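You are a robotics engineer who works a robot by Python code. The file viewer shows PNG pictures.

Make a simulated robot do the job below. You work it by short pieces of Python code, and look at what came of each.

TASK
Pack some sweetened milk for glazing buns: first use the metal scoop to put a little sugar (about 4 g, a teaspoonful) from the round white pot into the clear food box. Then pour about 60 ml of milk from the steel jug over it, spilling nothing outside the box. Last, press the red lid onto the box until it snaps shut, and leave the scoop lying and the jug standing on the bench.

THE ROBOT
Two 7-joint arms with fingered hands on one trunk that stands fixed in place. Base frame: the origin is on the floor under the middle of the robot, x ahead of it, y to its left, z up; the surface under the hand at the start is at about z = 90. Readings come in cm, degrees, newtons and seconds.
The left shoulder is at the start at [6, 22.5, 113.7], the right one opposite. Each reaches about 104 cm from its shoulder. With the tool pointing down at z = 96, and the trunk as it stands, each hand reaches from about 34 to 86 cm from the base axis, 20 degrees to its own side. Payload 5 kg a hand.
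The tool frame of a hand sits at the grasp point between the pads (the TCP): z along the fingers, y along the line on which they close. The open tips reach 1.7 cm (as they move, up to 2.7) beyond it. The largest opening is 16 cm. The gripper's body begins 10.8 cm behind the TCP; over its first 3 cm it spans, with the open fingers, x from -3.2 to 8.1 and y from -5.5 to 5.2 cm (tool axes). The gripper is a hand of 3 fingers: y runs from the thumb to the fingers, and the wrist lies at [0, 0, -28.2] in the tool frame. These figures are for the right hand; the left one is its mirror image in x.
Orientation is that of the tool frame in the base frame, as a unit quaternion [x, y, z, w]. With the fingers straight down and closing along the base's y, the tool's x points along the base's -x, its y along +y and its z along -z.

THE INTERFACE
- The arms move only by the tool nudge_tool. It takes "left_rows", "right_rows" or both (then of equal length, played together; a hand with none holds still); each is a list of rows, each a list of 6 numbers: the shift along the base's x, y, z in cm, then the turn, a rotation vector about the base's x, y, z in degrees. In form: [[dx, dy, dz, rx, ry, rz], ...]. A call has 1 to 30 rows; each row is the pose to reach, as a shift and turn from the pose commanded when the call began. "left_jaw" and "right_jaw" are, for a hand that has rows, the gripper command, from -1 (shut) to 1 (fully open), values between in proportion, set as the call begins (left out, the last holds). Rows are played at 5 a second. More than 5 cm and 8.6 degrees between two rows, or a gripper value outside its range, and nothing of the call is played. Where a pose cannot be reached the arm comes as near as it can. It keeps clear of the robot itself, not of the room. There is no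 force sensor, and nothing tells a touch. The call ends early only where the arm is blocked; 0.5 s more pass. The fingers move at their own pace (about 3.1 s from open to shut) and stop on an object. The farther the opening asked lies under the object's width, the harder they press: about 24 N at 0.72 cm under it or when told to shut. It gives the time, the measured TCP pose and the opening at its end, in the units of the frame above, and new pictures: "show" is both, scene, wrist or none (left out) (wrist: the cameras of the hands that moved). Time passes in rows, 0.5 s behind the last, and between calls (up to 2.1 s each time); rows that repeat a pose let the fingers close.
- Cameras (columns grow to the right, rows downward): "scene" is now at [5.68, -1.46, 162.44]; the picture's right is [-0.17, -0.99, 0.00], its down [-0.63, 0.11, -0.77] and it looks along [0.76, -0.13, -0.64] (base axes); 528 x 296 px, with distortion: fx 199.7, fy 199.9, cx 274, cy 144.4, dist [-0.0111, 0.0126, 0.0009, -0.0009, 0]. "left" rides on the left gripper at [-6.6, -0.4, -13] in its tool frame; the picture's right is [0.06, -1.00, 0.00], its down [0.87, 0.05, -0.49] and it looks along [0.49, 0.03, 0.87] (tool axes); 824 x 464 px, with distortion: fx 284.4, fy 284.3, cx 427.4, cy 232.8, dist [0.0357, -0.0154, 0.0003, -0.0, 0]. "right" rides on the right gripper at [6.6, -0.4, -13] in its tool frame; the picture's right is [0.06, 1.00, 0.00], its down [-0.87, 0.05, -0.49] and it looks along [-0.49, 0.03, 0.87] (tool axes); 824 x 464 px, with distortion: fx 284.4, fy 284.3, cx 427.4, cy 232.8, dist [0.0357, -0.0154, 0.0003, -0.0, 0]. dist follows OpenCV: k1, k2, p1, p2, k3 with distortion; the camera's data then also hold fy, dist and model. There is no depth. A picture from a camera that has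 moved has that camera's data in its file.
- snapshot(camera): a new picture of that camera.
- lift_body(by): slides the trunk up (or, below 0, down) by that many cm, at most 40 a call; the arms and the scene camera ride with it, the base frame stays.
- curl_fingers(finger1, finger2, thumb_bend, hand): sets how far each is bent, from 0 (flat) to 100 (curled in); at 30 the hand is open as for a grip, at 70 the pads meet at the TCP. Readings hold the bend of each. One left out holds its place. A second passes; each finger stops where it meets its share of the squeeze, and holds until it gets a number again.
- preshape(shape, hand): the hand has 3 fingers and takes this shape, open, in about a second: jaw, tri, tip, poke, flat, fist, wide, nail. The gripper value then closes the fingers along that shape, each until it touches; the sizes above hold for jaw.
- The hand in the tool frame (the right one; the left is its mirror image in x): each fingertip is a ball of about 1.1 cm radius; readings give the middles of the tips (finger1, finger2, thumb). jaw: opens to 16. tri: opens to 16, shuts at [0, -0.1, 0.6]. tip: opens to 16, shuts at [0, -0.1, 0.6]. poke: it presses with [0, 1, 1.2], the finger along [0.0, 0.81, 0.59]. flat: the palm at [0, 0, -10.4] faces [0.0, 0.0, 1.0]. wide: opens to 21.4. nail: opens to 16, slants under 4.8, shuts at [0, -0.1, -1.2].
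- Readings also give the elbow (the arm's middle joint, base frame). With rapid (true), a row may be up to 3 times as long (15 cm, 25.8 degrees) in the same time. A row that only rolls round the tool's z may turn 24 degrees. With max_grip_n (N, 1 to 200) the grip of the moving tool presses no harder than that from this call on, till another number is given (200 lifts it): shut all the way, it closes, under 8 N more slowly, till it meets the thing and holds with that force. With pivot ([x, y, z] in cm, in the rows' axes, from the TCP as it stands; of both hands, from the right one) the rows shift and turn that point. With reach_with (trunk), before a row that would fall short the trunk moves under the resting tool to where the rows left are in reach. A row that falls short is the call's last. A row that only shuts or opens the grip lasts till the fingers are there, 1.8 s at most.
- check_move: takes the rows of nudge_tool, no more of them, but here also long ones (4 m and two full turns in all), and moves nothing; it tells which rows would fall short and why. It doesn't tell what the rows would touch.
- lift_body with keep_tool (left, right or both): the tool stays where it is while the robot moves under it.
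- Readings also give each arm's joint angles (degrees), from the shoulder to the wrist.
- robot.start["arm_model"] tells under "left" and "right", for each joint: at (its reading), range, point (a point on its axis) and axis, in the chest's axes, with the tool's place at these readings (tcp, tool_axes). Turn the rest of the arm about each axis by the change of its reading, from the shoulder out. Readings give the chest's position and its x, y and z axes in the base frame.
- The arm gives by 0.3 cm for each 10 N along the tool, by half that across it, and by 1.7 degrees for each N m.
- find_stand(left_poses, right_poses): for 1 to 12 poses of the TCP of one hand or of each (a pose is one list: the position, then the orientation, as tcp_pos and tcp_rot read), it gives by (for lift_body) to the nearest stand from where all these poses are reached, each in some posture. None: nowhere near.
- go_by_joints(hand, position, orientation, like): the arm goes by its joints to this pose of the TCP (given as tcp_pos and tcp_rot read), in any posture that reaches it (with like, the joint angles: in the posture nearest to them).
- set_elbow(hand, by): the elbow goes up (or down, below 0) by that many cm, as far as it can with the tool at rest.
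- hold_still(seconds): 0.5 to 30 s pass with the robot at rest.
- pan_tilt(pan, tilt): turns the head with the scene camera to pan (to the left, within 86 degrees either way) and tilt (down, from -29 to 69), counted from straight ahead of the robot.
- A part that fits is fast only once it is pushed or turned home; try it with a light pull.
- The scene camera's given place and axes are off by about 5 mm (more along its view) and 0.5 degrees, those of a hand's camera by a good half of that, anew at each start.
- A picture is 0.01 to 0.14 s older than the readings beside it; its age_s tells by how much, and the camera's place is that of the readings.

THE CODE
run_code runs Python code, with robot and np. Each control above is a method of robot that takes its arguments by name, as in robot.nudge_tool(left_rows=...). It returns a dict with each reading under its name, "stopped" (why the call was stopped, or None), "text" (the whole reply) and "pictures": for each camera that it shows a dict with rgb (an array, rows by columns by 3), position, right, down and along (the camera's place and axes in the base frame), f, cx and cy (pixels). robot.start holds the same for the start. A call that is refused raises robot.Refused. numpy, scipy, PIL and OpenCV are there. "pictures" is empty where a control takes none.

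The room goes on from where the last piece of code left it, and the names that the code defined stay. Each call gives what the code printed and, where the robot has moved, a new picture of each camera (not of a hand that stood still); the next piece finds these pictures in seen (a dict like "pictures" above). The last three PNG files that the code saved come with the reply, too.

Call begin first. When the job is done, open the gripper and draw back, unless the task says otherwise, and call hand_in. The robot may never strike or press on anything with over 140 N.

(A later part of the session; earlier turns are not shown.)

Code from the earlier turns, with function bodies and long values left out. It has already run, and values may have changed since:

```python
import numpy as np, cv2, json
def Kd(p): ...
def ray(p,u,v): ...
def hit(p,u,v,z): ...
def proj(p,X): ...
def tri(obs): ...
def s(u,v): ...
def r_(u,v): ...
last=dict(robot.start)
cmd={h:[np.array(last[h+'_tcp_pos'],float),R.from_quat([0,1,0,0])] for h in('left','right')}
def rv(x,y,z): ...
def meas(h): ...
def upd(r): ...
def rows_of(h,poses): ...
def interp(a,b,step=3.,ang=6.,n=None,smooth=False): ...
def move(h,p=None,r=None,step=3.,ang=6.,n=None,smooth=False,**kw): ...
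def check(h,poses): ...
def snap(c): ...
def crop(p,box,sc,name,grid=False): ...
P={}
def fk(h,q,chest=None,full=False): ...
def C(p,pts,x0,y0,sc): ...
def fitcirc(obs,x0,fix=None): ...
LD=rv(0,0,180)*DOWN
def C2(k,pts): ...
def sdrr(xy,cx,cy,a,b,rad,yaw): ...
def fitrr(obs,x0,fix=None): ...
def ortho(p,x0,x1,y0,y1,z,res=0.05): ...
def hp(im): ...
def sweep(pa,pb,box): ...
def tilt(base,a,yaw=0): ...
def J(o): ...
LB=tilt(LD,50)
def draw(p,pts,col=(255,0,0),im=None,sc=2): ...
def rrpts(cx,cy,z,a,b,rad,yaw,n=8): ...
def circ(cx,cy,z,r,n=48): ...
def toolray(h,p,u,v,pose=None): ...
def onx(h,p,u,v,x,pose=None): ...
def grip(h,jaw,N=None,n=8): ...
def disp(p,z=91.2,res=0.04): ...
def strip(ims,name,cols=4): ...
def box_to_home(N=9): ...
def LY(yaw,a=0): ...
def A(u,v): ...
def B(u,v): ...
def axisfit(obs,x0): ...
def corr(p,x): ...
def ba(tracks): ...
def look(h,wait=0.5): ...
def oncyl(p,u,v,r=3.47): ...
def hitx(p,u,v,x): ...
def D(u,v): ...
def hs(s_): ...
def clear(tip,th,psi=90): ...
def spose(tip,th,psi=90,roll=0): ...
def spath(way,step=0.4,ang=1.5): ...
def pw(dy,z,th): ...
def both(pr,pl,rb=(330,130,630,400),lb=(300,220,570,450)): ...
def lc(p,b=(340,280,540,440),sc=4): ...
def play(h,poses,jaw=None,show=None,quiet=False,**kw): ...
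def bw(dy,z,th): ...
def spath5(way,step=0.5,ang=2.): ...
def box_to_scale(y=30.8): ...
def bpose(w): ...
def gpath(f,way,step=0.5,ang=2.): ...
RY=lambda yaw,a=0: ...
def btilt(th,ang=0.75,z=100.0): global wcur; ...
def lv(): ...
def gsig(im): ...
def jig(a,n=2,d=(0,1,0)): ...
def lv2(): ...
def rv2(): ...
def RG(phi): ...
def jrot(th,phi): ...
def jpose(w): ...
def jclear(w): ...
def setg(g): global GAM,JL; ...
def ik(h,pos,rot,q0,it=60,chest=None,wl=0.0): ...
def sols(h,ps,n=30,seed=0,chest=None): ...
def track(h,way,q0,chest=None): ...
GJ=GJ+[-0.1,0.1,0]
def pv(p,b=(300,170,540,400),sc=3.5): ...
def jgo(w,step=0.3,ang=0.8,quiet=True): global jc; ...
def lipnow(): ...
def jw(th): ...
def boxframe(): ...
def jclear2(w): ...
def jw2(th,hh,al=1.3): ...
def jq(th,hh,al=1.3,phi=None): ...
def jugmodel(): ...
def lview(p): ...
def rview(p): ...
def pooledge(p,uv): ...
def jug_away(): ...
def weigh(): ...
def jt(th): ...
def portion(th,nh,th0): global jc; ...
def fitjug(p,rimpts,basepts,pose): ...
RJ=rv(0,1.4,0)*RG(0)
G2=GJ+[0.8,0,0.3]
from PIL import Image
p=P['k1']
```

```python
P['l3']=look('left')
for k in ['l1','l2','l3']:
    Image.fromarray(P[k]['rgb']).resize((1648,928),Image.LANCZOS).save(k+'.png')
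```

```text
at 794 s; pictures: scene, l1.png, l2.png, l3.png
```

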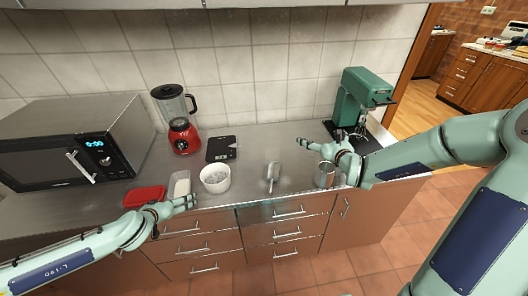

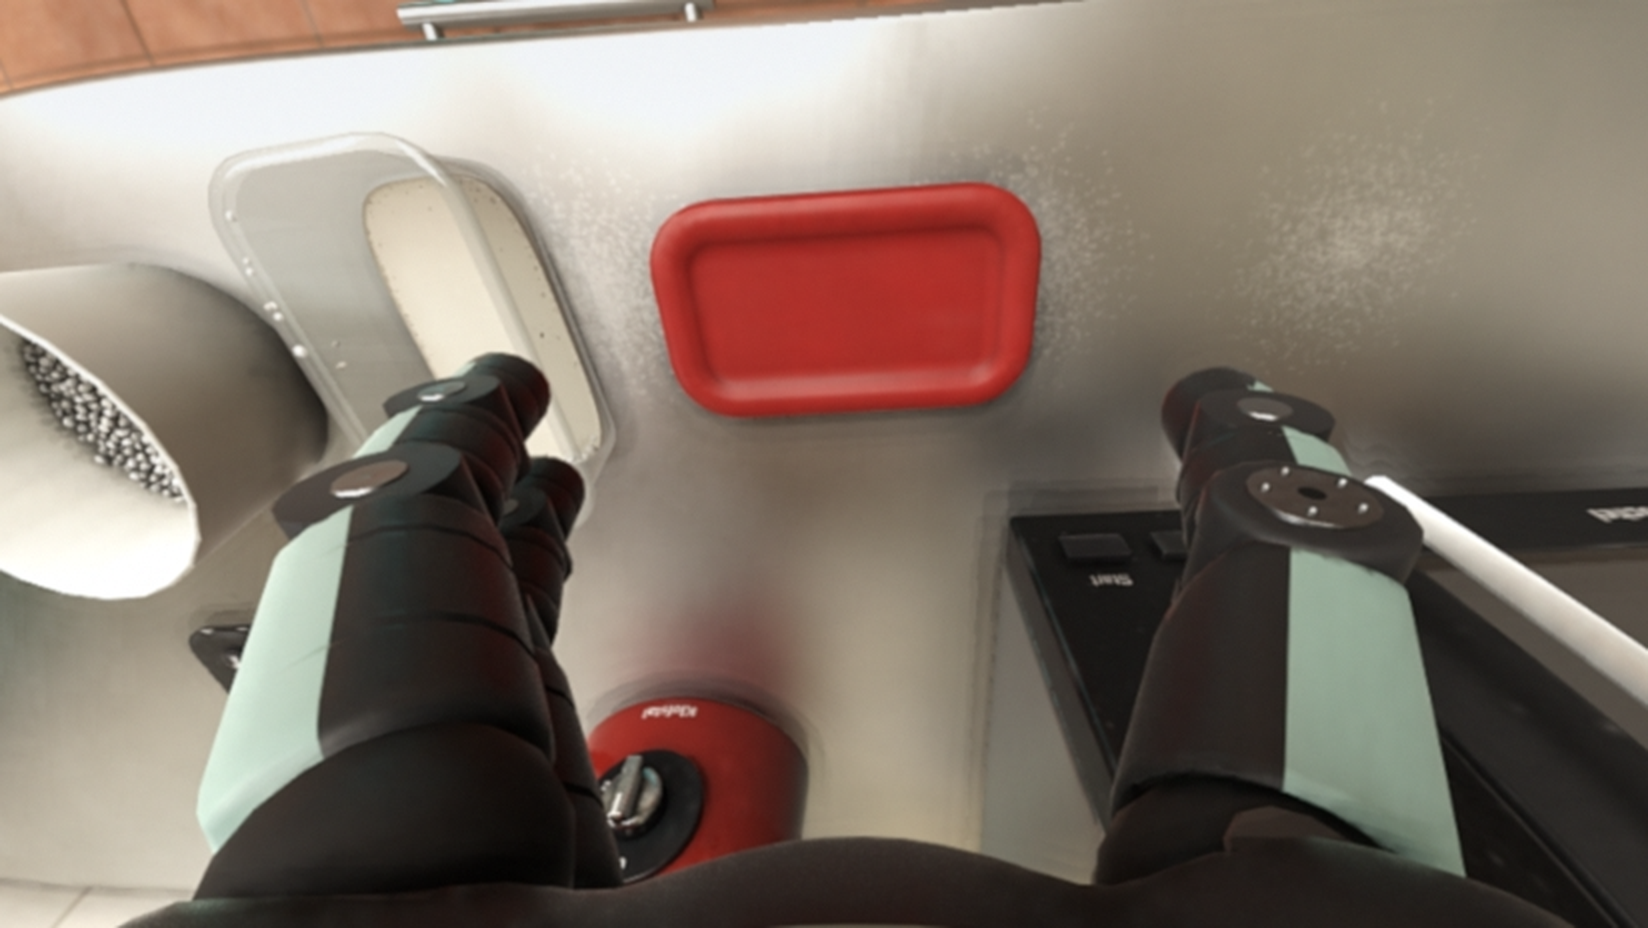

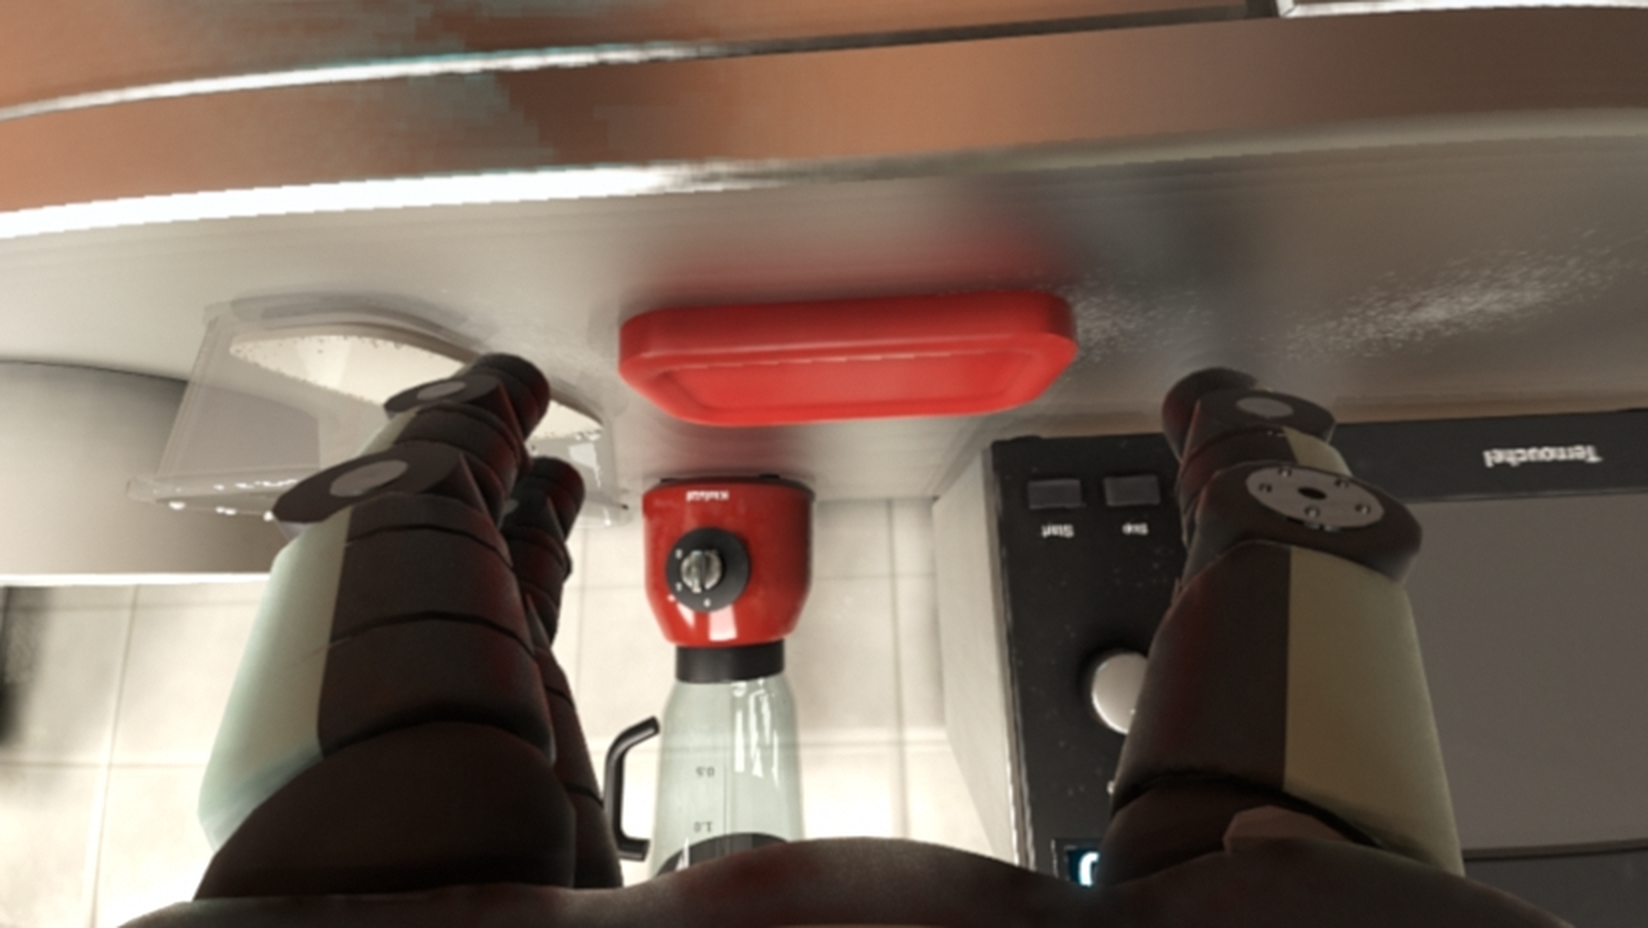

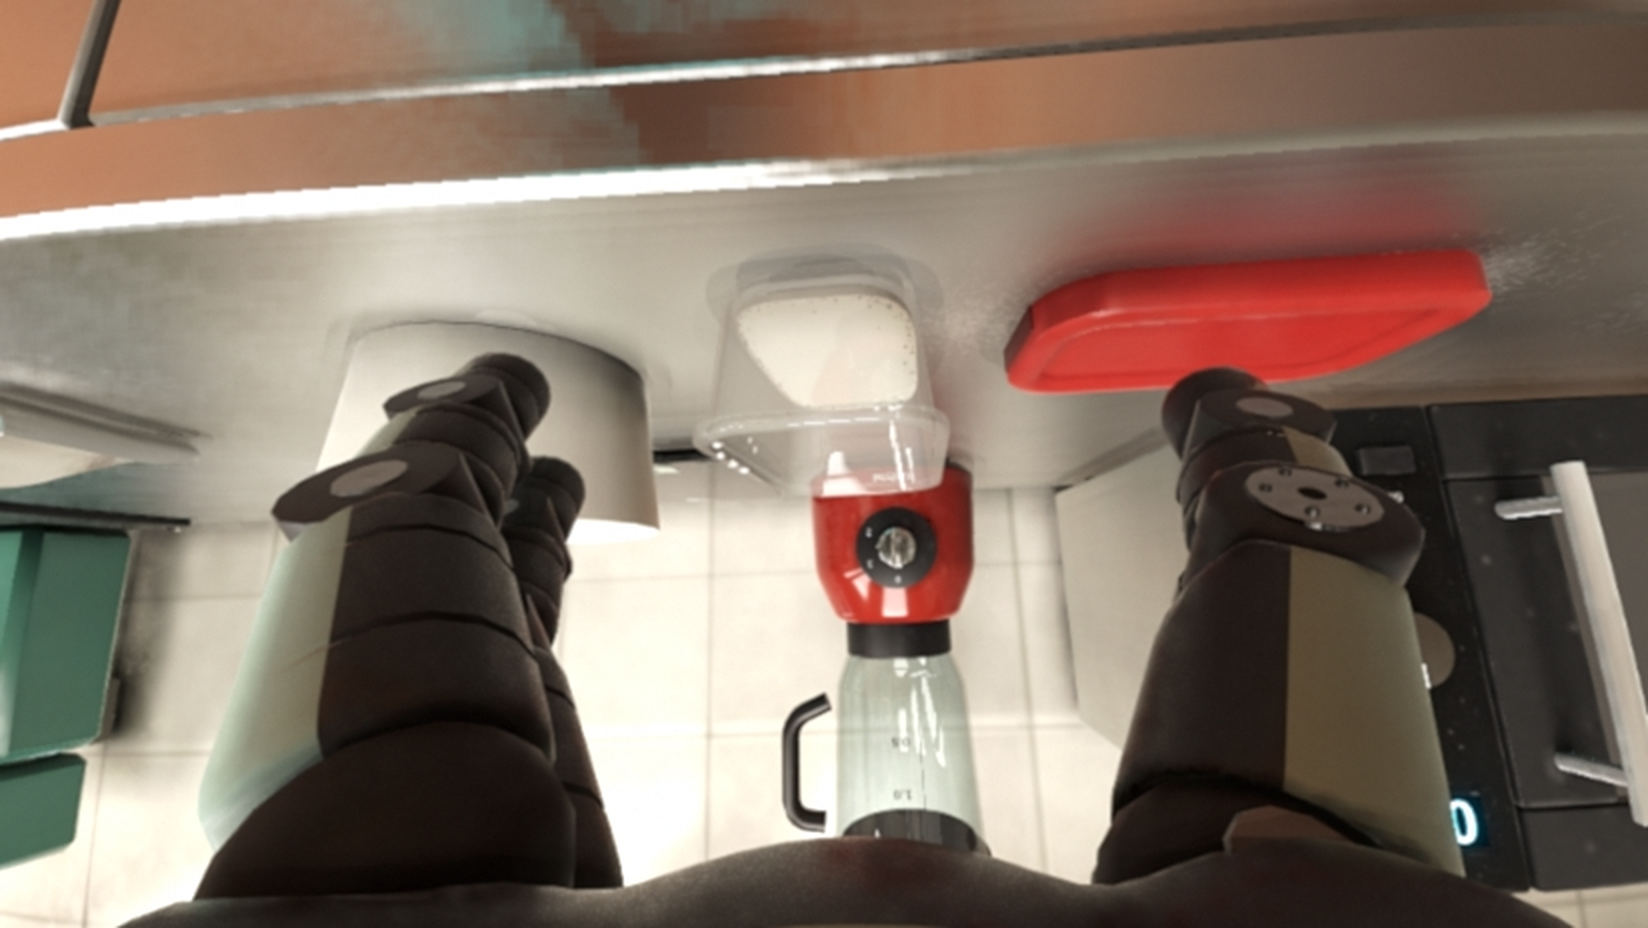

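```python
from scipy.spatial import ConvexHull
from scipy.optimize import least_squares
def redcont(p,seed,thr=None,sc=4):
    im=cv2.resize(p['rgb'],None,fx=sc,fy=sc,interpolation=cv2.INTER_CUBIC).astype(float)
    s=(im[...,0]-im[...,1])/(im[...,0]+im[...,1]+30)
    m=(s>(thr or 0.33)).astype(np.uint8)
    m=cv2.morphologyEx(m,cv2.MORPH_CLOSE,np.ones((9,9),np.uint8))
    n,lab=cv2.connectedComponents(m)
    u,v=proj(p,seed)[0];l=lab[int(v*sc),int(u*sc)]
    cs,_=cv2.findContours((lab==l).astype(np.uint8),cv2.RETR_EXTERNAL,cv2.CHAIN_APPROX_NONE)
    c=max(cs,key=len)[:,0].astype(float)
    return ((c+.5)/sc-.5)[::8]
def hulld(p,X,c):
    uv=proj(p,X);H=ConvexHull(uv);return (c@H.equations[:,:2].T+H.equations[:,2]).max(1)
def lidpts(x,z0=90):
    cx,cy,h,a,b,rad,yaw=x[:7]
    return np.r_[rrpts(cx,cy,z0,a,b,rad,yaw),rrpts(cx,cy,z0+h-0.25,a,b,rad,yaw),rrpts(cx,cy,z0+h,a-.25,b-.25,rad-.25,yaw)]
ks=['k1','l1','l2','l3']
cs={k:redcont(P[k],(71.2,45,91)) for k in ks}
f=lambda x:np.concatenate([hulld(P[k],lidpts(x,x[7]),cs[k]) for k in ks])
s=least_squares(f,[71.2,47.85,1.5,8.68,5.04,3,89,90],loss='cauchy',f_scale=0.5);print(s.x,np.median(abs(s.fun)));xlid=s.x
ims=[]
for k in ks:
    im=draw(P[k],lidpts(xlid,xlid[7]),(0,255,0),sc=4)
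    for u,v in cs[k]: cv2.circle(im,(int((u+.5)*4),int((v+.5)*4)),1,(0,0,255),-1)
    u,v=cs[k].mean(0)*4;ims.append(im[int(v-300):int(v+300),max(0,int(u-500)):max(0,int(u-500))+990])
Image.fromarray(np.vstack([np.hstack(ims[:2]),np.hstack(ims[2:])])).save('a.png')
```

```text
[71.02 47.71  1.63  8.48  4.83  2.92 90.27 89.95] 0.41167690429963955
at 794 s; pictures: a.png
```

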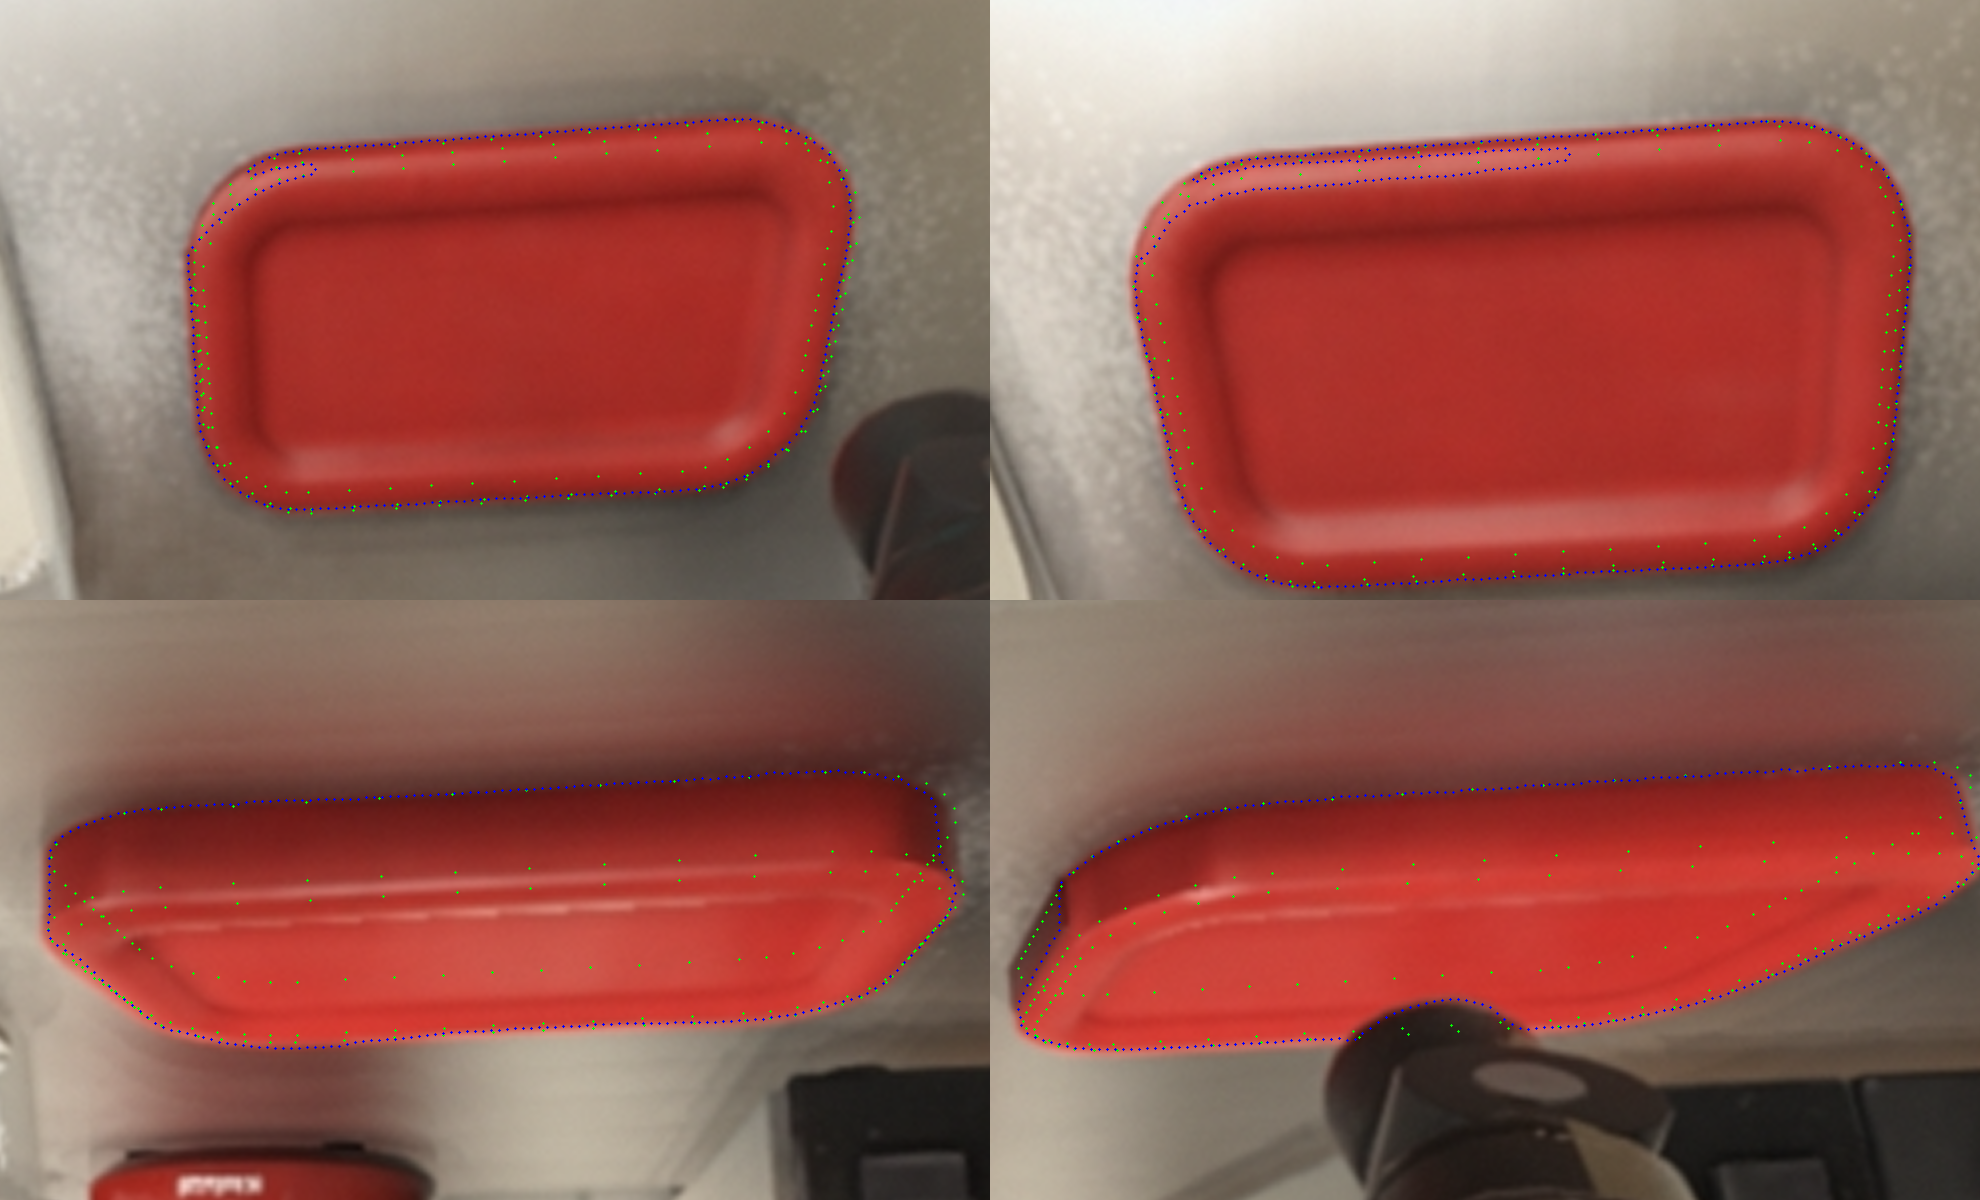

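```python
move('left',(63,40,106),LB,smooth=True,quiet=True)
move('left',(69,42,108),LD,smooth=True)
print(check('left',interp(cmd['left'],(np.array([71,47.7,102.]),LY(90)),3,6,None,False)))
```

```text
left t 799.2 pos [ 68.92  41.94 107.95] err [-0.08 -0.06 -0.05] roterr [-0.46 -0.23 -0.34] open 15.94 J [37.3, 50.0, 54.3, 65.1, -90.8, 104.0, -110.3]
every row is in reach
left fingertips at the last pose, as now bent (base frame): [[80.1, 46.2, 101.4], [80.0, 49.2, 101.4], [61.8, 47.8, 101.4]]
{'stopped': None, 'text': 'every row is in reach\nleft fingertips at the last pose, as now bent (base frame): [[80.1, 46.2, 101.4], [80.0, 49.2, 101.4], [61.8, 47.8, 101.4]]', 'every row is in reach': '', 'left fingertips at the last pose, as now bent (base frame)': [[80.1, 46.2, 101.4], [80.0, 49.2, 101.4], [61.8, 47.8, 101.4]], 'pictures': {}}
at 799 s; pictures: scene, left
```

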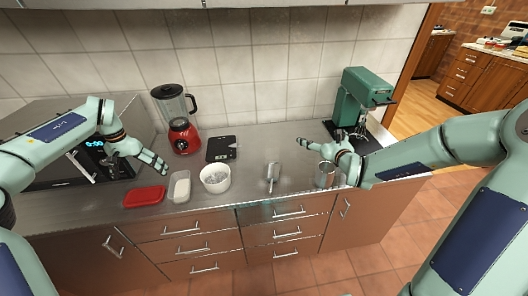

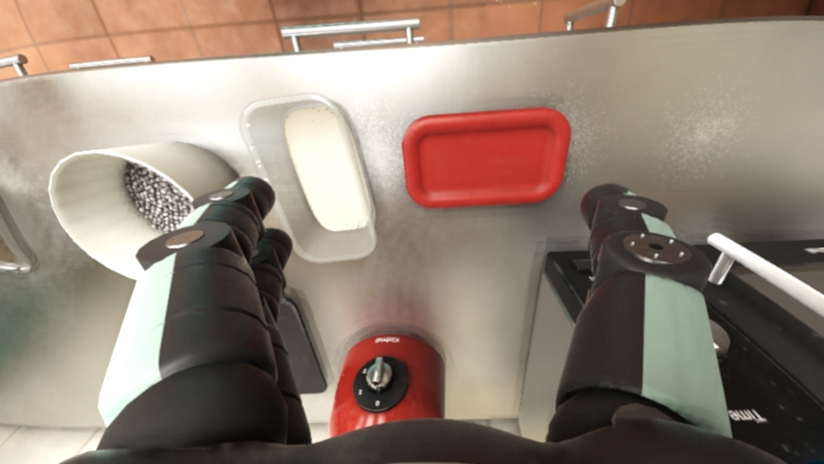

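```python
P['m0']=look('left')
move('left',(73,30.7,104),LD,smooth=True);P['m1']=look('left')
move('left',(72,34,106),LY(45),smooth=True,quiet=True)
move('left',(71,35,104),LY(90),smooth=True);P['m2']=look('left')
ims=[]
for k in ['m0','m1','m2']:
    o=ortho(P[k],61,81,24.5,37,95.85,0.02)
    ims.append(o)
Image.fromarray(np.hstack(ims)).save('a.png')
print(ims[0].shape)
```

```text
left t 801.5 pos [ 72.94  30.83 103.86] err [-0.06  0.13 -0.14] roterr [-0.11  0.   -0.23] open 15.94 J [26.5, 58.2, 52.9, 62.3, -94.7, 102.8, -99.7]
left t 807.4 pos [ 71.04  35.1  103.92] err [ 0.04  0.1  -0.08] roterr [ 0.32 -0.16  0.08] open 15.94 J [33.2, 56.6, 56.9, 67.2, -97.0, 102.7, -10.2]
(1000, 625, 3)
at 808 s; pictures: scene, left, a.png
```

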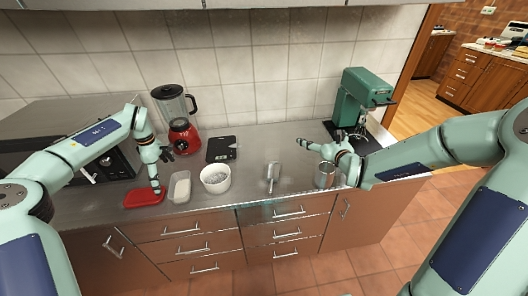

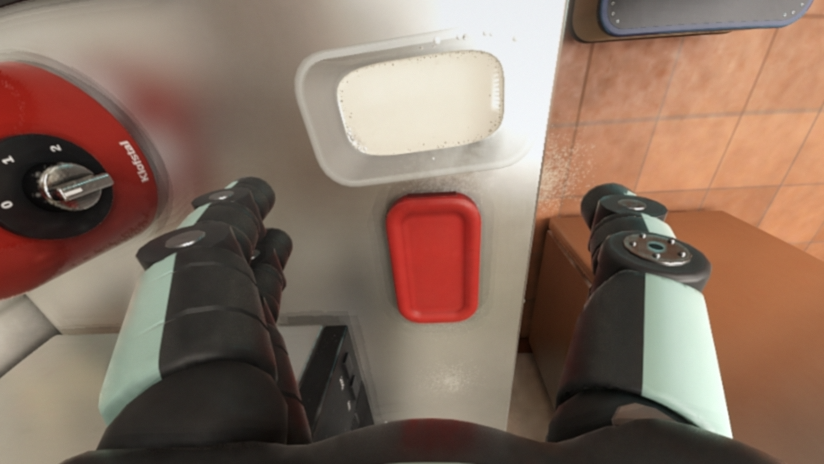

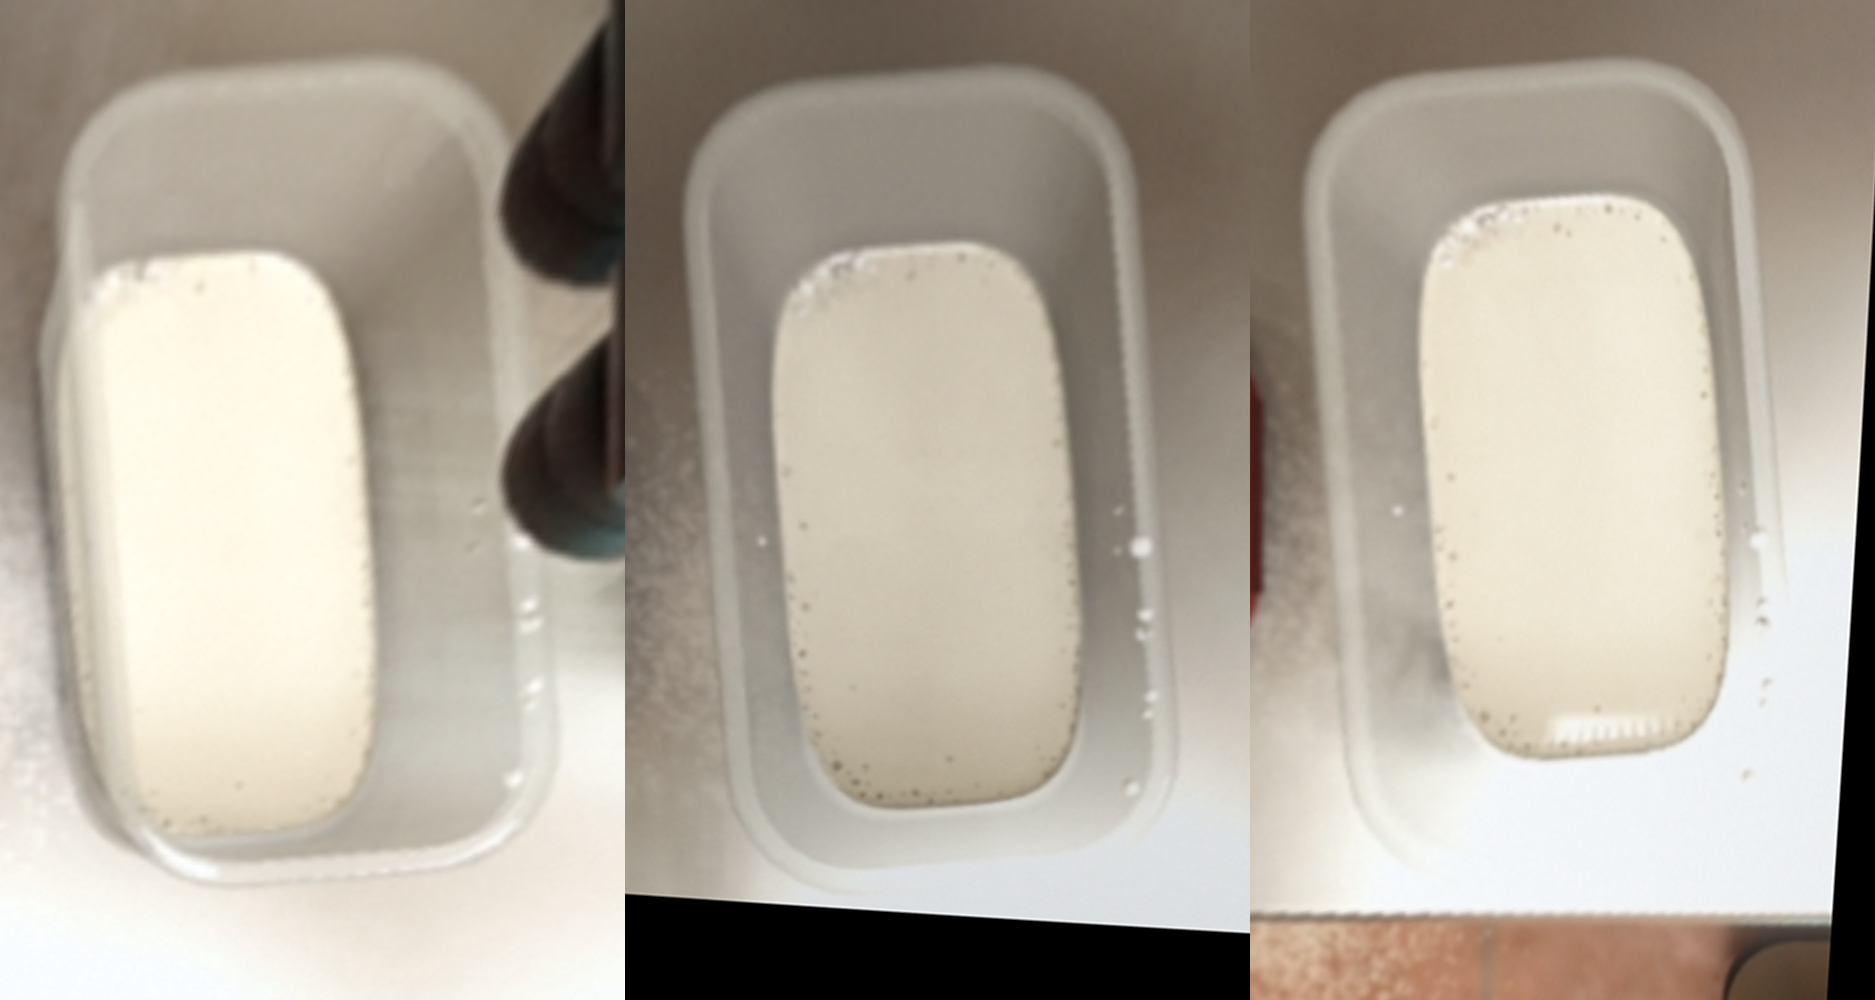

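```python
BOX=[71.5,30.88,95.85,8.15,4.52,2.8,4.4]
ims=[]
for k in ['m0','m1','m2']:
    o=ortho(P[k],61,81,24.5,37,95.85,0.02).copy()
    for x,y,z in rrpts(*BOX,n=10): cv2.circle(o,(int(round((37-y)/.02)),int(round((81-x)/.02))),2,(255,0,0),-1)
    ims.append(o)
Image.fromarray(np.hstack(ims)).save('a.png')
move('left',(71.02,47.72,100),LY(90.3),smooth=True)
grip('left',J(9.9),n=8);print(meas('left')[0])
grip('left',J(11.6),n=6)
P['m3']=look('left')
Image.fromarray(draw(P['m3'],lidpts(xlid,90),(0,255,0))).save('b.png')
```

```text
left t 809.8 pos [70.96 47.9  99.95] err [-0.06  0.18 -0.05] roterr [ 0.24 -0.08 -0.3 ] open 15.94 J [39.3, 58.5, 52.9, 57.0, -94.6, 99.9, -24.9]
left t 813.0 pos [70.98 47.87 99.98] err [-0.04  0.15 -0.02] roterr [ 0.32 -0.16 -0.3 ] open 9.79 J [39.3, 58.5, 52.9, 57.0, -94.6, 99.9, -24.8]
[[-1.49, 6.01, 0.66], [1.51, 6.01, 0.71], [0.03, -6.08, 0.49]] [45.0, 45.0, 47.0]
[70.98 47.87 99.98]
left t 815.0 pos [70.98 47.87 99.98] err [-0.04  0.15 -0.02] roterr [ 0.32 -0.16 -0.3 ] open 11.31 J [39.3, 58.5, 52.9, 57.0, -94.6, 99.9, -24.8]
[[-1.49, 6.78, 0.6], [1.59, 6.82, 0.51], [0.05, -7.05, 0.46]] [41.0, 41.0, 42.0]
at 816 s; pictures: scene, left, a.png, b.png
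```

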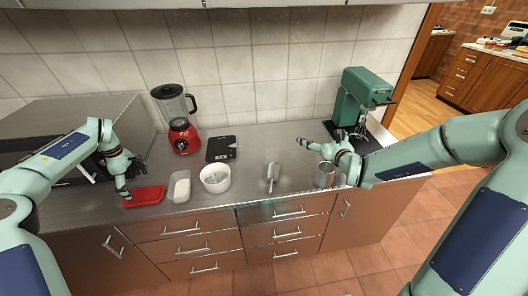

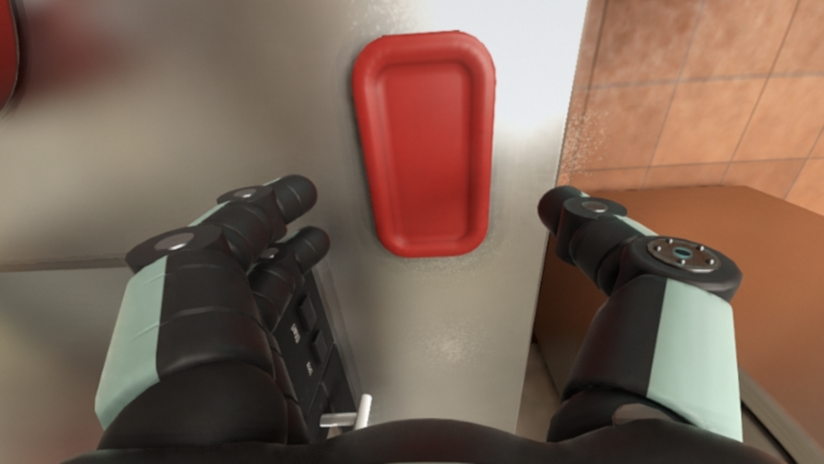

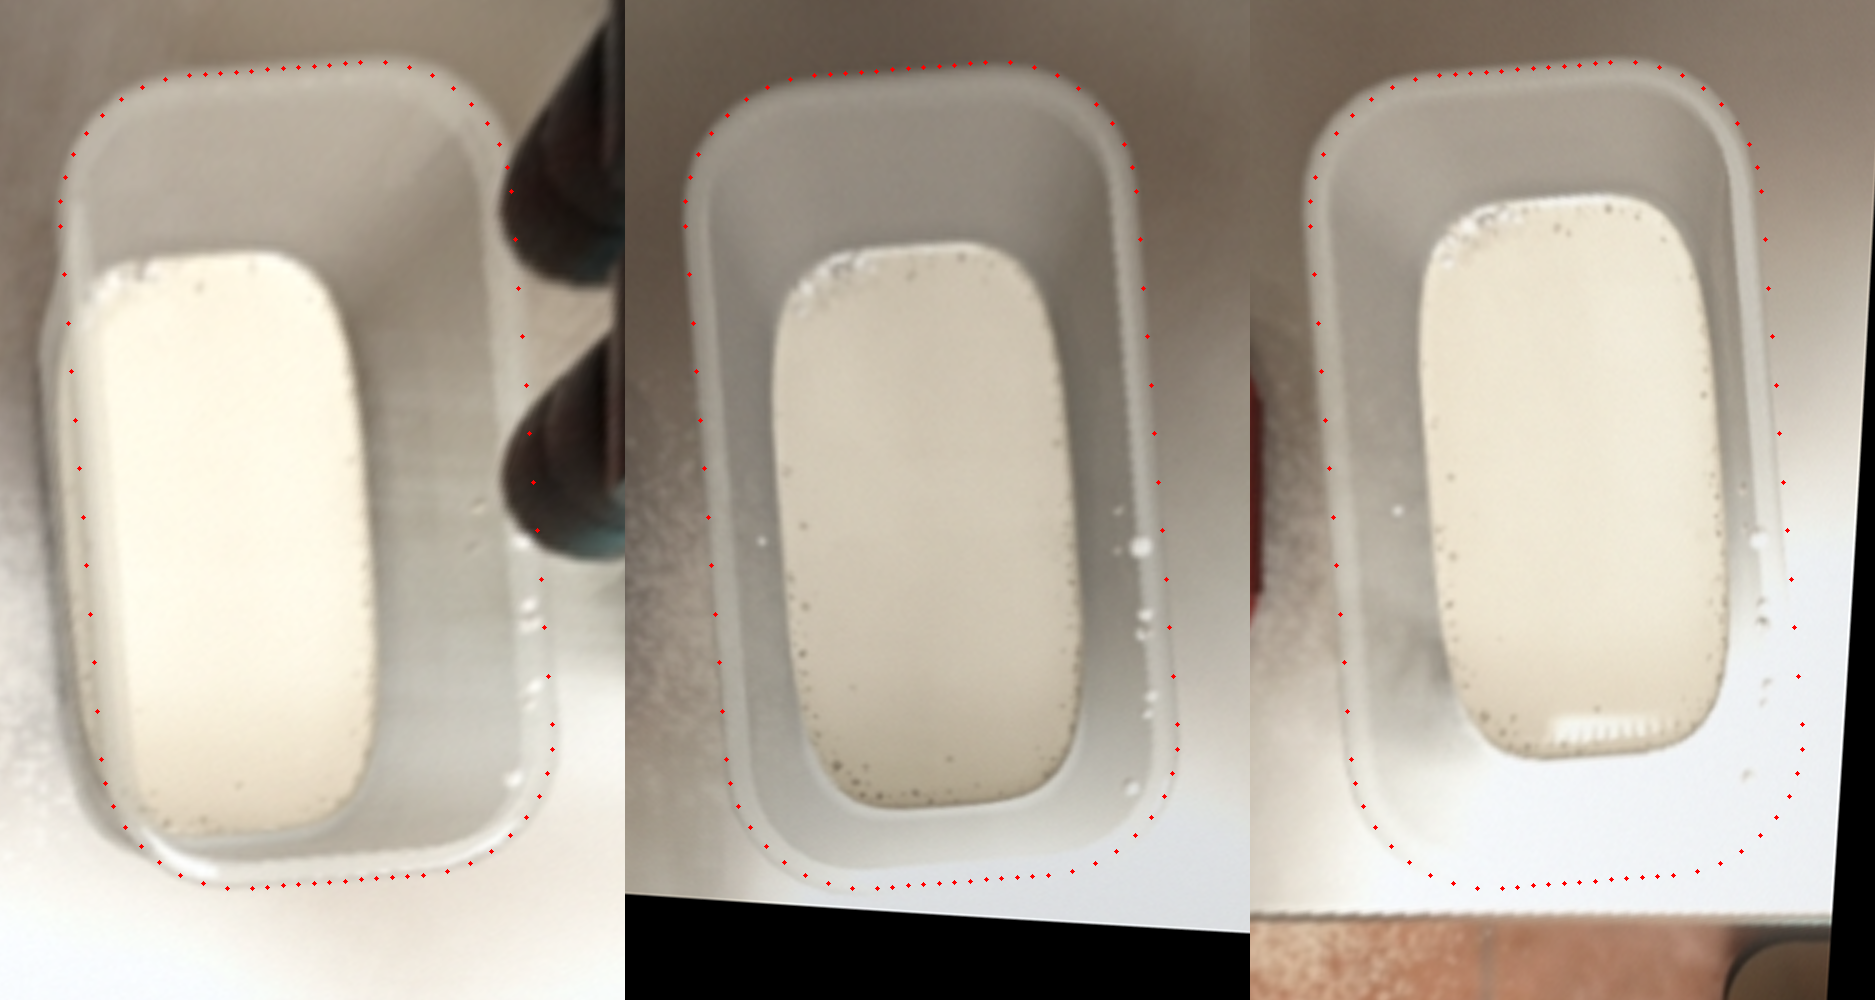

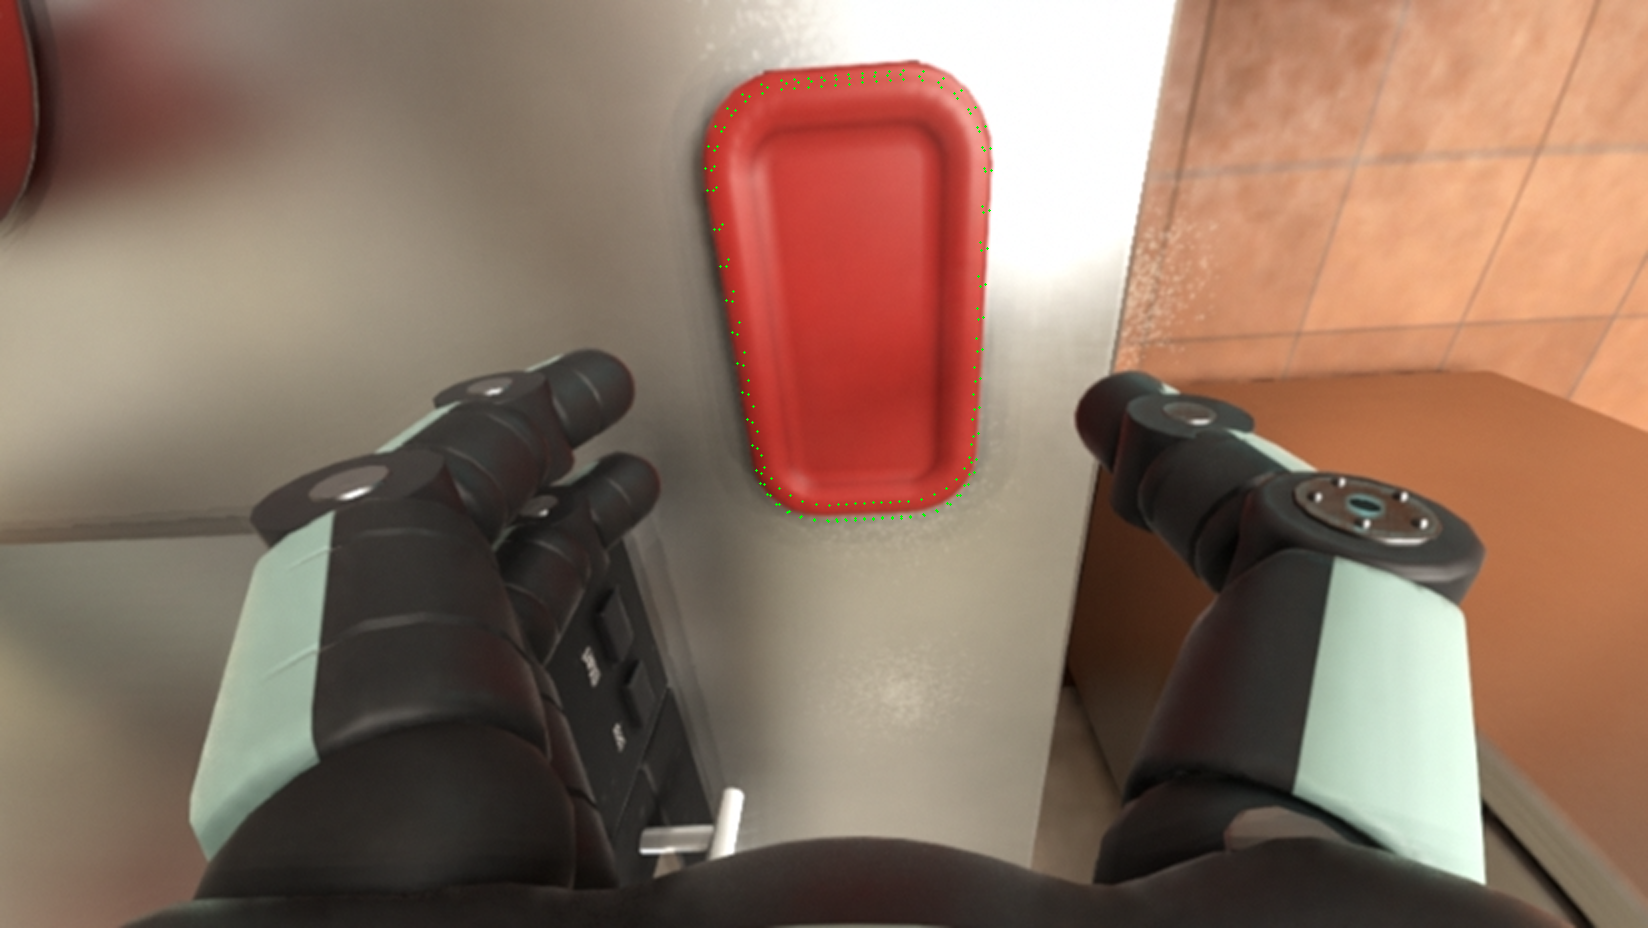

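```python
move('left',(71.05,47.5,93.5),LY(90.5),smooth=True)
e=meas('left')[0]-cmd['left'][0]
move('left',np.array([71.03,47.62,91.8])-e*[1,1,0],LY(90.5),step=0.5)
P['m4']=look('left')
grip('left',-1,12,n=10)
P['m5']=look('left')
move('left',cmd['left'][0]+[0,0,2.5],step=0.5)
P['m6']=look('left');print(last['left_fingertips'])
for k in ['m4','m5','m6']: Image.fromarray(P[k]['rgb']).save(k+'.png')
```

```text
left t 816.7 pos [70.99 47.74 93.41] err [-0.06  0.24 -0.09] roterr [ 0.24 -0.08 -0.18] open 11.31 J [41.6, 63.6, 53.6, 59.0, -96.8, 94.5, -20.2]
left t 817.8 pos [70.92 47.53 91.8 ] err [-0.17  0.15  0.  ] roterr [ 0.24 -0.24 -0.18] open 11.31 J [41.7, 64.8, 53.1, 59.2, -96.8, 92.8, -19.0]
left t 821.3 pos [70.94 47.53 91.84] err [-0.15  0.15  0.04] roterr [ 0.24 -0.24 -0.18] open 9.09 J [41.7, 64.8, 53.2, 59.2, -96.9, 92.8, -19.0]
[[-1.49, 5.44, 0.56], [1.58, 5.54, 0.62], [0.03, -6.04, 0.43]] [48.0, 48.0, 47.0]
left t 823.2 pos [70.96 47.33 94.31] err [-0.13 -0.05  0.01] roterr [ 0.24 -0.24 -0.18] open 9.09 J [41.4, 63.5, 54.7, 58.8, -97.9, 95.7, -20.4]
[[-1.49, 5.44, 0.56], [1.58, 5.54, 0.62], [0.03, -6.04, 0.43]]
at 824 s; pictures: scene, left, m4.png, m5.png, m6.png
```

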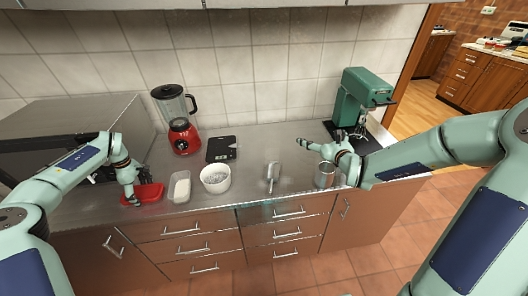

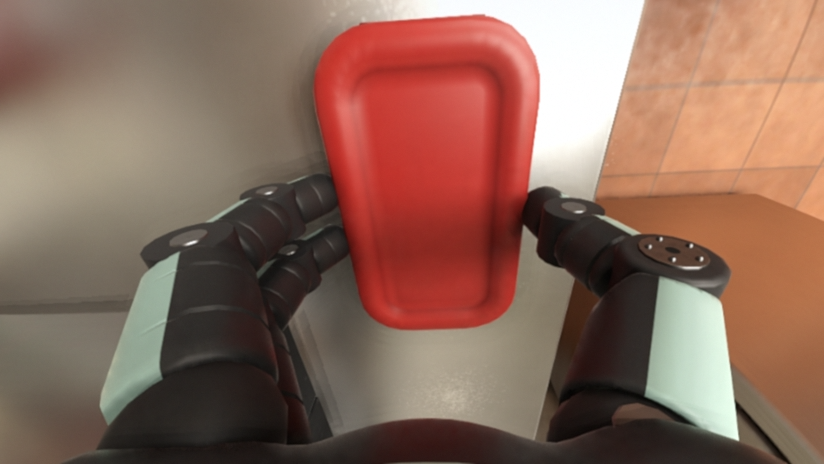

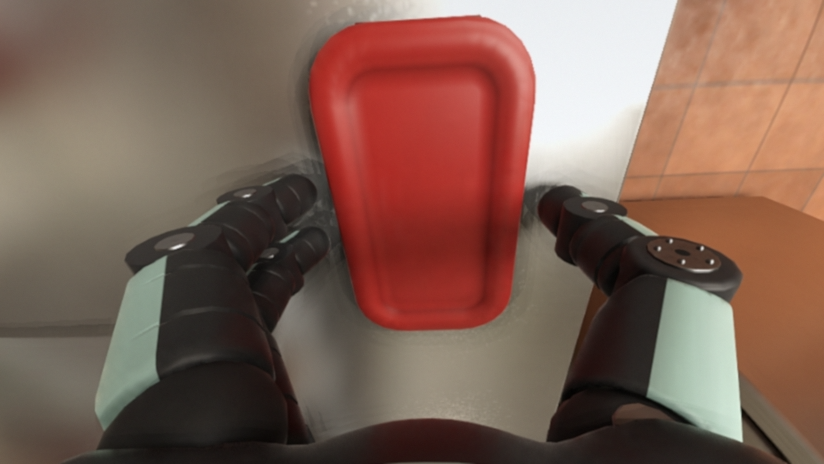

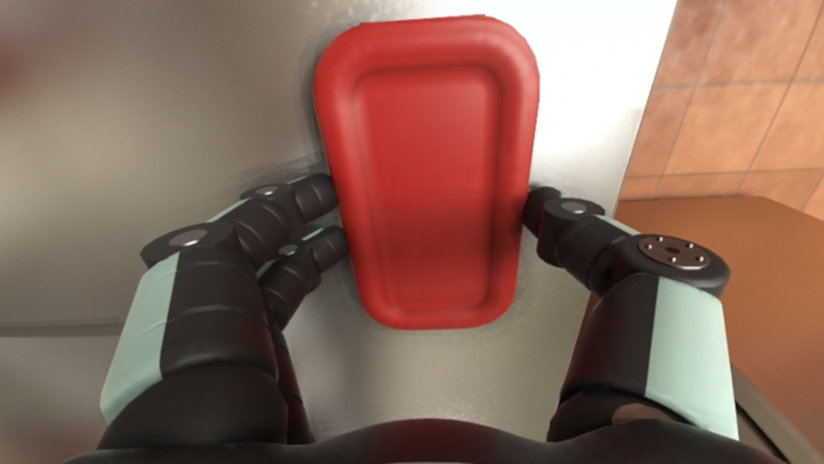

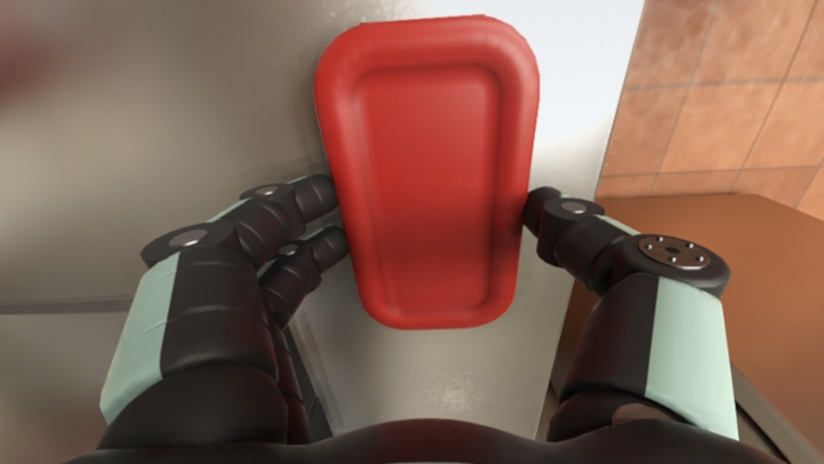

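```python
res={}
for k in ['m3','m4','m5']:
    c=redcont(P[k],(71,47.7,91),thr=0.22)
    f=lambda x:hulld(P[k],lidpts([x[0],x[1],1.65,x[2],x[3],x[4],x[5]]),c)
    s=least_squares(f,[71,47.6,8.6,4.9,3,90],loss='cauchy',f_scale=0.5);print(k,s.x,np.median(abs(s.fun)));res[k]=s.x
x=res['m5']
im=draw(P['m5'],lidpts([x[0],x[1],1.65,x[2],x[3],x[4],x[5]]),(0,255,0),sc=3)
for u,v in c: cv2.circle(im,(int((u+.5)*3),int((v+.5)*3)),1,(0,0,255),-1)
Image.fromarray(im[0:1050,800:1800]).save('a.png')
print({k:v for k,v in P['m5'].items() if k!='rgb'})
print(meas('left')[0],meas('left')[1].as_quat())
```

```text
m3 [71.1  47.45  8.43  4.85  2.96 90.31] 0.18807875187496848
m4 [71.15 47.53  8.54  4.9   2.95 90.22] 0.19728718236513032
m5 [70.93 47.52  8.54  4.9   2.94 90.54] 0.25767828719995123
{'position': array([ 70.75,  40.63, 105.14]), 'right': array([-1.  ,  0.05, -0.01]), 'down': array([0.04, 0.87, 0.5 ]), 'along': array([ 0.03,  0.5 , -0.87]), 'f': 284.4, 'cx': 427.4, 'cy': 232.8, 'fy': 284.3, 'dist': array([ 0.04, -0.02,  0.  , -0.  ,  0.  ]), 'model': 'radial', 'age_s': 0.088}
[70.95 47.36 94.3 ] [0.71 0.71 0.   0.  ]
at 824 s; pictures: a.png
```

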